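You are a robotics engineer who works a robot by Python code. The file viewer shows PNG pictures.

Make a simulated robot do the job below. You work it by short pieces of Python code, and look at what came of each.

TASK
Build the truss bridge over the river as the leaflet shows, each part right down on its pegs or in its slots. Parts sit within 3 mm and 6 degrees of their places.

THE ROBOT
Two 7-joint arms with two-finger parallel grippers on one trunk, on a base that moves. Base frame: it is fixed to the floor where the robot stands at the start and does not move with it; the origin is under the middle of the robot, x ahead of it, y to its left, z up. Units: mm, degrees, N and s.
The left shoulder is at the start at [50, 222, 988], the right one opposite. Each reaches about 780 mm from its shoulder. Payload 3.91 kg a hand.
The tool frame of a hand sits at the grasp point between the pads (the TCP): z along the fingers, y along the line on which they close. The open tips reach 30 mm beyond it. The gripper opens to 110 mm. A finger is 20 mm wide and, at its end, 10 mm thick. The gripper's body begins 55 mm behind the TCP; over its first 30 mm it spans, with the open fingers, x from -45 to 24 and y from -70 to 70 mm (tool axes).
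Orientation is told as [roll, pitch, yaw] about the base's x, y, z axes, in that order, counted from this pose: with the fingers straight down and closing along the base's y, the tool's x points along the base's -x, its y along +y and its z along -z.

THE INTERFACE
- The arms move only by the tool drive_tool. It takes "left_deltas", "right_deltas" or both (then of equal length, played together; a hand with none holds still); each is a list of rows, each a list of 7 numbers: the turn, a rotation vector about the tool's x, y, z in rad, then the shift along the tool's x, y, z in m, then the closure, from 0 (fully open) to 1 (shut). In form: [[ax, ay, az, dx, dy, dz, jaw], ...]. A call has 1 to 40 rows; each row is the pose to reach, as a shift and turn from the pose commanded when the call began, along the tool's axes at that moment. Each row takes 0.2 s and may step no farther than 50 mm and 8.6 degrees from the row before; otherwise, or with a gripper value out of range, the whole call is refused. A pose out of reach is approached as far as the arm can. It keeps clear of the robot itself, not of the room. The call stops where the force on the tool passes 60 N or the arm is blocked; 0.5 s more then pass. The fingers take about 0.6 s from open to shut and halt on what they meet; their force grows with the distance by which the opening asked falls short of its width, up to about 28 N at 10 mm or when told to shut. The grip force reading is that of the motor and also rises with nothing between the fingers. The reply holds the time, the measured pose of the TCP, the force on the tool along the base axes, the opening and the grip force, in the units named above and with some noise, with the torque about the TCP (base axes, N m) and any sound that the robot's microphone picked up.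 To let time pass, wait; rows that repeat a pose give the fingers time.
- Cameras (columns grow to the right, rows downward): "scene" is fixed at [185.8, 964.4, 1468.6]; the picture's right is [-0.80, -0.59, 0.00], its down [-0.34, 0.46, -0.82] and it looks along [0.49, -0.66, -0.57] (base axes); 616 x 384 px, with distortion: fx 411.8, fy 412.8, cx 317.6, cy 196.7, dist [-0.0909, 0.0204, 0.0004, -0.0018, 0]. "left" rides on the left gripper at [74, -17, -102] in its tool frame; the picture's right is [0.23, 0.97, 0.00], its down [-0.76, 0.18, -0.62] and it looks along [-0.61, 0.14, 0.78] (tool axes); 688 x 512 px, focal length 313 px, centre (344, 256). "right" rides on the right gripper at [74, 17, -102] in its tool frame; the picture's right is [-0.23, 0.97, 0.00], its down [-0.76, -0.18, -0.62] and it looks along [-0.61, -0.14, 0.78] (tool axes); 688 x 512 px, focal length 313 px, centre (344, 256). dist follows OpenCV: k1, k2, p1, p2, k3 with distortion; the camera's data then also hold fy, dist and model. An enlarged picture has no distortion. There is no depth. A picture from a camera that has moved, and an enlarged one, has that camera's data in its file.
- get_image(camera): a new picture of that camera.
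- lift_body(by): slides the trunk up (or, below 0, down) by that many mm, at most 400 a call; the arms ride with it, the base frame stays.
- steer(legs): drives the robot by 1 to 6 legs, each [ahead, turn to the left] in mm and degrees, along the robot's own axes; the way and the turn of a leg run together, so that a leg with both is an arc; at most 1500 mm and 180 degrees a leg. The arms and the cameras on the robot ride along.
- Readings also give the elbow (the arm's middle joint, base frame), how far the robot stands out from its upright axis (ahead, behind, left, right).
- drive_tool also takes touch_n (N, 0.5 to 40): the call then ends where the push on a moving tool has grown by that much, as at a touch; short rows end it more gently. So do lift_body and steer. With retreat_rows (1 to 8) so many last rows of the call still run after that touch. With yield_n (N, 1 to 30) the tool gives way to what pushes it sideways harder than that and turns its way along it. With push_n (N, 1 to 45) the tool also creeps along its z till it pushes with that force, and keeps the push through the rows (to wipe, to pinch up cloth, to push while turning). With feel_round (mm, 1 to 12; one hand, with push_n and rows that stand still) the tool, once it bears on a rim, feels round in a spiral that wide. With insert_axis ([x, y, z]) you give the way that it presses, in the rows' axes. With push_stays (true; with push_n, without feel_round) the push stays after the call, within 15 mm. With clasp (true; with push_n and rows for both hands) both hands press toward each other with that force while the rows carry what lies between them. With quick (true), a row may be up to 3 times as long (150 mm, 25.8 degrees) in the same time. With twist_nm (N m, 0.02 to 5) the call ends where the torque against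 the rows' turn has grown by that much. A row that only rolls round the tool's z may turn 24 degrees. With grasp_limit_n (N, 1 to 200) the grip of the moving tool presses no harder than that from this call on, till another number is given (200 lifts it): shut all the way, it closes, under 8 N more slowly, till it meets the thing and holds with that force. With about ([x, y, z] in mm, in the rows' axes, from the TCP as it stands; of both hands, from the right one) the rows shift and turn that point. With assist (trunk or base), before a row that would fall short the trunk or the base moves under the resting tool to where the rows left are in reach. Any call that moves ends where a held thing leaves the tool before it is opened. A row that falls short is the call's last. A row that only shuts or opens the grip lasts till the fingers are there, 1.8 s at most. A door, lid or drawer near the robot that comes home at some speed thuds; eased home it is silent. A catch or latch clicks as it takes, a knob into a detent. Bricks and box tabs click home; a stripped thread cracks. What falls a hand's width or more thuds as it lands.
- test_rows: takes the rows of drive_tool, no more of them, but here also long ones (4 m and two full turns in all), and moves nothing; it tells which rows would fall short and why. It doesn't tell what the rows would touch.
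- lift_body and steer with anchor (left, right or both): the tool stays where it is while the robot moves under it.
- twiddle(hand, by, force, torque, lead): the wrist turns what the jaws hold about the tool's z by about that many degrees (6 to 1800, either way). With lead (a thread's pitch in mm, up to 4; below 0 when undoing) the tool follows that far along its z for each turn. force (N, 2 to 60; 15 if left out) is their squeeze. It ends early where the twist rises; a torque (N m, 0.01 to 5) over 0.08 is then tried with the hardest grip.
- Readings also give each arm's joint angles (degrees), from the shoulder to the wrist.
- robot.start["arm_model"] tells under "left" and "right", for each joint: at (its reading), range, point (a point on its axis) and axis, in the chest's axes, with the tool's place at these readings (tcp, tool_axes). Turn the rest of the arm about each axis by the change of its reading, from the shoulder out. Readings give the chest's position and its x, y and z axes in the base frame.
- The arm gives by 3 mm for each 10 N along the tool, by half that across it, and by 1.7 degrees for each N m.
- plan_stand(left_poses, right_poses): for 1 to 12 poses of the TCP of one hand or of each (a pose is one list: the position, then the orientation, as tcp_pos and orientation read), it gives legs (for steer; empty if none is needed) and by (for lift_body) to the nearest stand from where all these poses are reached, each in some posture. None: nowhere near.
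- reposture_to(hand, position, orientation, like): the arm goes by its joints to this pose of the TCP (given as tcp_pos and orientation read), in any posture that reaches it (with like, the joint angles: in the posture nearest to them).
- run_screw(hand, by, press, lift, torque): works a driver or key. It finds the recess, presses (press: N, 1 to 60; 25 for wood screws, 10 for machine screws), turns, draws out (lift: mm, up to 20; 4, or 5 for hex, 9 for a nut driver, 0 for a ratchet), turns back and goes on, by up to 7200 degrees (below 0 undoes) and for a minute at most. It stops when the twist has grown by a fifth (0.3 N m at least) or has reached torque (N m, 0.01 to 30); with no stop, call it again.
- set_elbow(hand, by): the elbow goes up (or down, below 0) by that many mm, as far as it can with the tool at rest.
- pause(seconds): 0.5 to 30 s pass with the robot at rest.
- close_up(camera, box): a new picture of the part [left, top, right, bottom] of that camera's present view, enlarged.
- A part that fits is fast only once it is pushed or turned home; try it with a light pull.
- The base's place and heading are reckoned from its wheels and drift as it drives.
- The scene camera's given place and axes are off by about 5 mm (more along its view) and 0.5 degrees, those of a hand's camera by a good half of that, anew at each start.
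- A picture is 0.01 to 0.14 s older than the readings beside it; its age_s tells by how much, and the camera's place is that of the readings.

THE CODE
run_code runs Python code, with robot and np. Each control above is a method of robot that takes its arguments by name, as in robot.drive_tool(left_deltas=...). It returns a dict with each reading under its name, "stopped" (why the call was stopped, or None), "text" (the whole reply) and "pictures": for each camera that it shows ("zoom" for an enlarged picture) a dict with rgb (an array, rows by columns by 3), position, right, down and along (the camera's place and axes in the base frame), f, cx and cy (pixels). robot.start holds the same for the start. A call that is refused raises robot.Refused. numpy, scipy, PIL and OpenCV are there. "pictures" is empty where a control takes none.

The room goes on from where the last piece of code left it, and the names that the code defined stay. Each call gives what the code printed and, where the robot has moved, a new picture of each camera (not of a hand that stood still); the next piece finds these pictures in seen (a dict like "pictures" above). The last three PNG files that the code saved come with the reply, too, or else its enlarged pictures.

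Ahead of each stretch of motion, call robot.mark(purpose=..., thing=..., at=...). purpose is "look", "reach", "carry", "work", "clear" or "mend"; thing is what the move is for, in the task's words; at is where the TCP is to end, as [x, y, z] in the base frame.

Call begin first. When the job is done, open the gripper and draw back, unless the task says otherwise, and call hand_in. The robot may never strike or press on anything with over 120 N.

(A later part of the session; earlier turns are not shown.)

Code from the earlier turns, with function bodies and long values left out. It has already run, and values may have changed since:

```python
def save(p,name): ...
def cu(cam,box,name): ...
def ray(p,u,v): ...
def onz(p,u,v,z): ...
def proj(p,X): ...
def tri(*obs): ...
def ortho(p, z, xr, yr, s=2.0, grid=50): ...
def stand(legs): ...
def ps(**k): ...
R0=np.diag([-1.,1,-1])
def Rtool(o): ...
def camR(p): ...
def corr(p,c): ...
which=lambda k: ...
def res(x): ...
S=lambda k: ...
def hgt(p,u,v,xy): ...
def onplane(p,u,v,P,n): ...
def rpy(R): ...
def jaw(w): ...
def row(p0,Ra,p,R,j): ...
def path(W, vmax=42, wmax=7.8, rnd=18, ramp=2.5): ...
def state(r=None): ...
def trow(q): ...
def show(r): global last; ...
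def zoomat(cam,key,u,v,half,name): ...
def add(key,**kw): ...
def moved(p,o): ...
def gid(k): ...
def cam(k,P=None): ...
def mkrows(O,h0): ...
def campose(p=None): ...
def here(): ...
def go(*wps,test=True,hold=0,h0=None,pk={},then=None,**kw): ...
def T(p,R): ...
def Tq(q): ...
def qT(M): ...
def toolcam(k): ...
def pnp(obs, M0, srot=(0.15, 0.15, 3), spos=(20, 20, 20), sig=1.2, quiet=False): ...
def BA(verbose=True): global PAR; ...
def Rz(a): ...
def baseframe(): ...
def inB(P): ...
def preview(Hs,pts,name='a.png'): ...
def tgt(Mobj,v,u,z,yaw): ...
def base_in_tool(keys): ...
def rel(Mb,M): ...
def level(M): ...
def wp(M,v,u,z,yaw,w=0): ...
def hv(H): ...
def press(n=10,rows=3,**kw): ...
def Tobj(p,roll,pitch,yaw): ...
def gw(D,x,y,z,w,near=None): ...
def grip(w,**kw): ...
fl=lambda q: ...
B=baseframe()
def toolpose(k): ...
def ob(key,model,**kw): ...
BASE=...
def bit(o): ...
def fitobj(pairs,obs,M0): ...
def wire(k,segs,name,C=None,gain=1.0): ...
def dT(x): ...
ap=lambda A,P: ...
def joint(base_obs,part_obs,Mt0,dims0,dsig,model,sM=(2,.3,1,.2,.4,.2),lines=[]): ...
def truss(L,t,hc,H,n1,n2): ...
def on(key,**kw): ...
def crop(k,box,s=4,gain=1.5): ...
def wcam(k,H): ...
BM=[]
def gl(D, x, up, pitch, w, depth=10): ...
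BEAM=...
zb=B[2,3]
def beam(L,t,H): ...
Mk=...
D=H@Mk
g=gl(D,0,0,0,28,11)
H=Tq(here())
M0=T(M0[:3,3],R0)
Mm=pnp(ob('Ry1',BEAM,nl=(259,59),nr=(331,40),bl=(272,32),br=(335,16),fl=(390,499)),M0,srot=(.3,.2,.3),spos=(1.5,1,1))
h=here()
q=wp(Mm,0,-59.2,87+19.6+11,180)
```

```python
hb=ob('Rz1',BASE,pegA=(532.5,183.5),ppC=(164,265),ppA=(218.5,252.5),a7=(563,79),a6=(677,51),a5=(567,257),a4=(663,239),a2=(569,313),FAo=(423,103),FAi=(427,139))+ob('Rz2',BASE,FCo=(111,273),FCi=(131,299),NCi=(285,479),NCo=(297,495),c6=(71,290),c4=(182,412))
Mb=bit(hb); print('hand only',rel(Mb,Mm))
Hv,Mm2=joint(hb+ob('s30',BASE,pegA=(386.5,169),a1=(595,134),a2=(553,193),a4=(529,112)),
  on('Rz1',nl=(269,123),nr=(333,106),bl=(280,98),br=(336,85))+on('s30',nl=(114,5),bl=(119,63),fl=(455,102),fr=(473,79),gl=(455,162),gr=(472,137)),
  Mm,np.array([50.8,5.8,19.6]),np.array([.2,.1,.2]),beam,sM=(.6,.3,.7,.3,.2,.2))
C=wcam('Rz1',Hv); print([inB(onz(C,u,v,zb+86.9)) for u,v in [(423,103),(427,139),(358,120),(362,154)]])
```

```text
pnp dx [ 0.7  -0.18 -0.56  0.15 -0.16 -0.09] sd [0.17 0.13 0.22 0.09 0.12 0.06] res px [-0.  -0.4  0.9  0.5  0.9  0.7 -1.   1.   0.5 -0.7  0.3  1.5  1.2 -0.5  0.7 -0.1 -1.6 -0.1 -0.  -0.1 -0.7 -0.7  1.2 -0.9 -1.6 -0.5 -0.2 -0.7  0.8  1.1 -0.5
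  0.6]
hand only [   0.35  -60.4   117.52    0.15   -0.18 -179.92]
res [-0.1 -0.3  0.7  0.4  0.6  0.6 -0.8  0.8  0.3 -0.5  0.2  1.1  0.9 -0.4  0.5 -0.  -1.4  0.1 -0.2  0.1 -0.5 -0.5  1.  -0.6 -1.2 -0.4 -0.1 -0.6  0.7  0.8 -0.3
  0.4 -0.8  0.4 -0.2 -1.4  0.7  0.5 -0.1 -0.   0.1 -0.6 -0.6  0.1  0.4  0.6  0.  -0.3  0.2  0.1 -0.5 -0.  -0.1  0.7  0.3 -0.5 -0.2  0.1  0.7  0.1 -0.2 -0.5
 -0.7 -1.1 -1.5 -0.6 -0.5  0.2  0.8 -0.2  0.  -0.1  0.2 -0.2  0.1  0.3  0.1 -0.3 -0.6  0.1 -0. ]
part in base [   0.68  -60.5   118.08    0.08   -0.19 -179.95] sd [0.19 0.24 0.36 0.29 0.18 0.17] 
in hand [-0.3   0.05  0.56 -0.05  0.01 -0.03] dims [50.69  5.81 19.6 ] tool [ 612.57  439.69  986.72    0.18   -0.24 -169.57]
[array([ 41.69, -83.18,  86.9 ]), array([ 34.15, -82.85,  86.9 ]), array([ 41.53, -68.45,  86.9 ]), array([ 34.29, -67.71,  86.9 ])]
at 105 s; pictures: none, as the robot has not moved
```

```python
q=wp(Mm2,0.4,-59.6,93.0,179.8); print(q)
robot.mark(purpose='carry',thing='second cross beam',at=fl(q))
r=go(wp(Mm2,0.4,-59.6,111,179.8),q,h0=hv(Hv),pk=dict(vmax=3.5,rnd=1,ramp=1.5),hold=1,touch_n=4)
zoomat('scene','s31',305,235,40,'c.png')
```

```text
[ 612.07  440.48  961.64    0.11   -0.05 -169.82    0.  ]
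10 rows stopped: stopped in row 10 (right hand): the force on the tool changed by as much as was asked; the commanded pose now lies on the row's line, as far along as the tool got | t 107.0 | p [612.2, 439.7, 963.0] o [0.1, 0.1, -169.8] | F [-0.9, -1.0, 0.3] T [-0.04, 0.03, 0.02] | w 10.9 g 28.0 | j [86.2, 62.1, -78.4, 99.2, -90.6, 98.5, 98.2] el [683.1, 163.2, 1109.3]
    right joints allow a turn about the tool's z of [70.0, -270.0]
    stopped in row 10 (right hand) the force on the tool changed by as much as was asked; the commanded pose now lies on the row's line, as far along as the tool got
    by camera [610.99 440.33 964.21] [   0.09    0.21 -169.84]
at 107 s; pictures: scene, right, c.png
```

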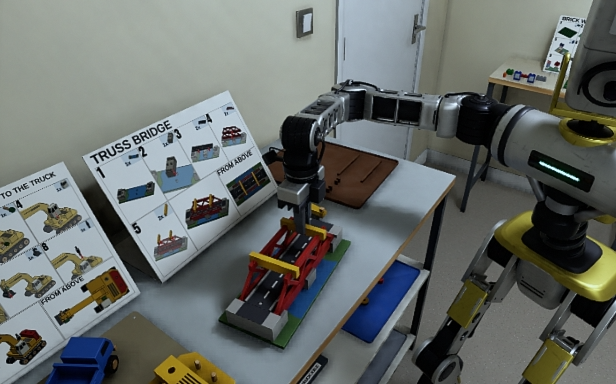

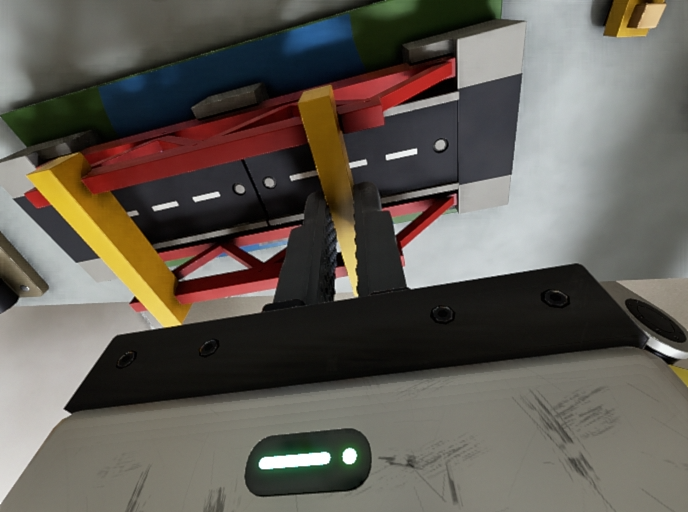

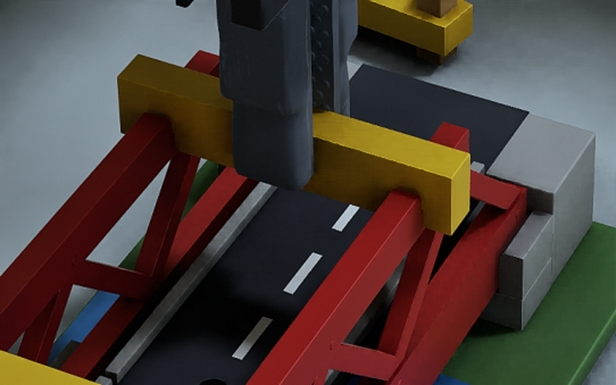

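```python
print([inB(onplane(cam('s31'),u,v,ap(B,(0,-54.4,0)),B[:3,1])) for u,v in [(117,77),(451,178),(452,236)]])
robot.mark(purpose='work',thing='second cross beam (press it down in its notches)',at=[611.6,440,963.3])
z0=here()[2]; press(8); h=here()
if abs(h[2]-z0)<2:
    robot.mark(purpose='clear',thing='second cross beam',at=[585,420,1085])
    grip(30); h=here()
    go((h[0],h[1],1005,h[5],30),(585,420,1085,h[5],110),pk=dict(rnd=10,vmax=35))
    zoomat('scene','s32',285,280,112,'a.png')
    u,v=proj(cam(robot.get_image(camera='right')['pictures']['right']),ap(B,(0,0,50)))
    zoomat('right','RF',u,v,200,'b.png')
```

```text
[array([ 51.81, -54.4 ,  93.79]), array([-49.19, -54.4 ,  93.54]), array([-49.62, -54.4 ,  73.8 ])]
stopped: None | t 107.7 | p [612.0, 439.6, 962.9] o [0.0, 0.1, -169.8] | F [1.1, -0.9, 8.0] T [-0.09, 0.09, 0.03] | w 10.9 g 28.2 | j [86.0, 62.1, -78.3, 99.2, -90.6, 98.3, 98.1] el [683.1, 163.2, 1109.3]
    left_mean force [0.1, -0.03, 0.21]
    right_mean force [0.87, -0.74, 5.47]
    right joints allow a turn about the tool's z of [70.0, -270.0]
    by camera [610.8  440.23 964.15] [  -0.05    0.13 -169.82]
stopped: None | t 108.7 | p [612.0, 440.5, 961.9] o [0.1, 0.1, -169.8] | F [0.7, -0.4, -0.6] T [-0.03, -0.02, -0.02] | w 29.7 g 0.1 | j [86.0, 62.1, -78.3, 99.3, -90.7, 98.4, 98.3] el [683.3, 164.0, 1108.6]
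    left_mean force [0.02, 0.21, -0.16]
    right_mean force [0.19, -0.11, 0.35]
    right joints allow a turn about the tool's z of [70.0, -270.0]
7 rows stopped: None | t 110.5 | p [587.5, 420.7, 1082.9] o [-0.2, 0.1, -170.0] | F [-0.2, -0.1, -0.1] T [0.02, 0.03, -0.03] | w 110.2 g 0.1 | j [108.5, 60.3, -84.6, 99.8, -76.7, 109.2, 103.6] el [679.8, 162.3, 1172.7]
    right joints allow a turn about the tool's z of [70.0, -270.0]
    by camera [ 585.76  420.95 1082.92] [  -0.09    0.16 -169.92]
at 111 s; pictures: scene, right, a.png, b.png
```

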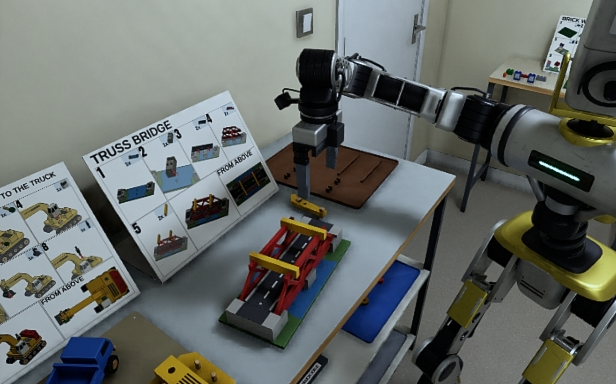

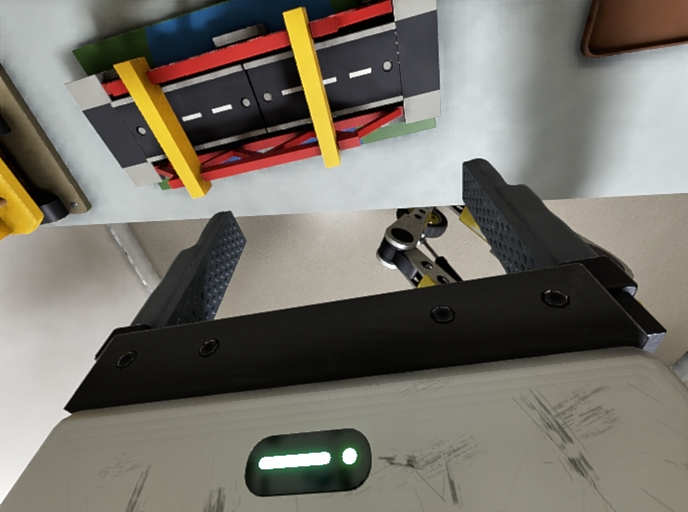

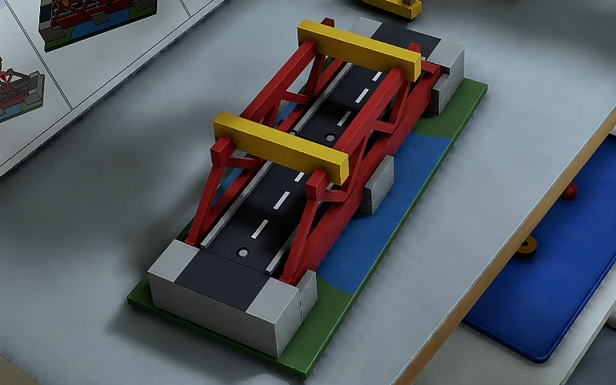

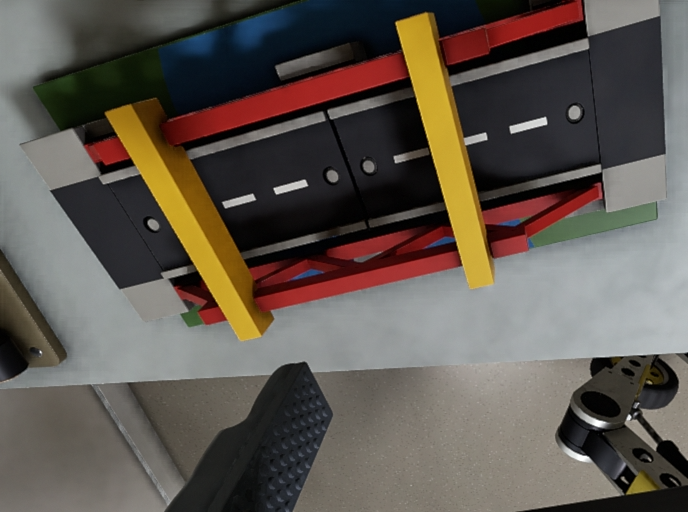

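```python
Mb=bit(ob('RF',BASE,pegA=(575,112.5),ppA=(368,166),ppC=(331,176),pegC=(152,225),c6=(50,190),c4=(120,289),a4=(665,154),a5=(601,168),a7=(587,34)))
C=wcam('RF',B@np.linalg.inv(Mb))
for nm,a,b in [('beam1 far',(105,111),(213,121)),('beam1 near',(240,341),(340,165)),('beam2 far',(395,21),(298,28)),('beam2 near',(469,289),(414,62)),('truss near +u',(204,324),(316,188)),('truss far +u',(99,150),(210,150))]:
    X,e=tri((C,*a),(cam('s32'),*b)); print(nm,inB(X),e)
zoomat('scene','s33',305,235,40,'c.png')
```

```text
pnp dx [ 1.64 -0.22  1.37 -0.02  0.   -0.01] sd [0.24 0.28 0.68 0.14 0.15 0.1 ] res px [-1.1 -0.8  0.1  0.4  0.8  0.2  0.9 -0.6 -0.2 -0.1 -0.8  0.3  0.2 -1.4  0.5  0.5 -0.3  1.5]
beam1 far [50.29 65.87 94.49] [0.06, 0.06]
beam1 near [-50.92  66.34  95.08] [0.25, 0.25]
beam2 far [ 50.25 -53.2   93.94] [0.16, 0.16]
beam2 near [-50.39 -52.52  95.65] [0.3, 0.3]
truss near +u [-41.85  84.64  86.45] [0.19, 0.19]
truss far +u [40.17 83.99 86.18] [1.41, 1.41]
at 111 s; pictures: c.png
```

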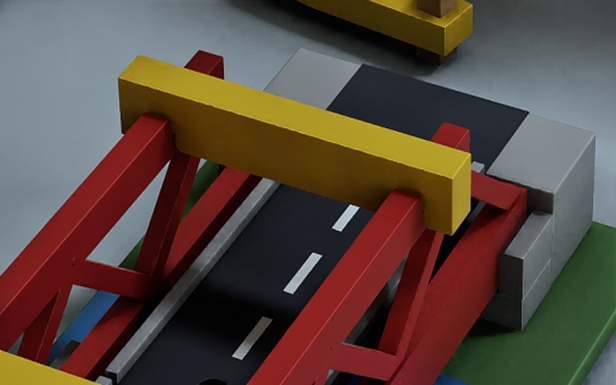

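Request:
hand_in()

```text
Handed in.
```

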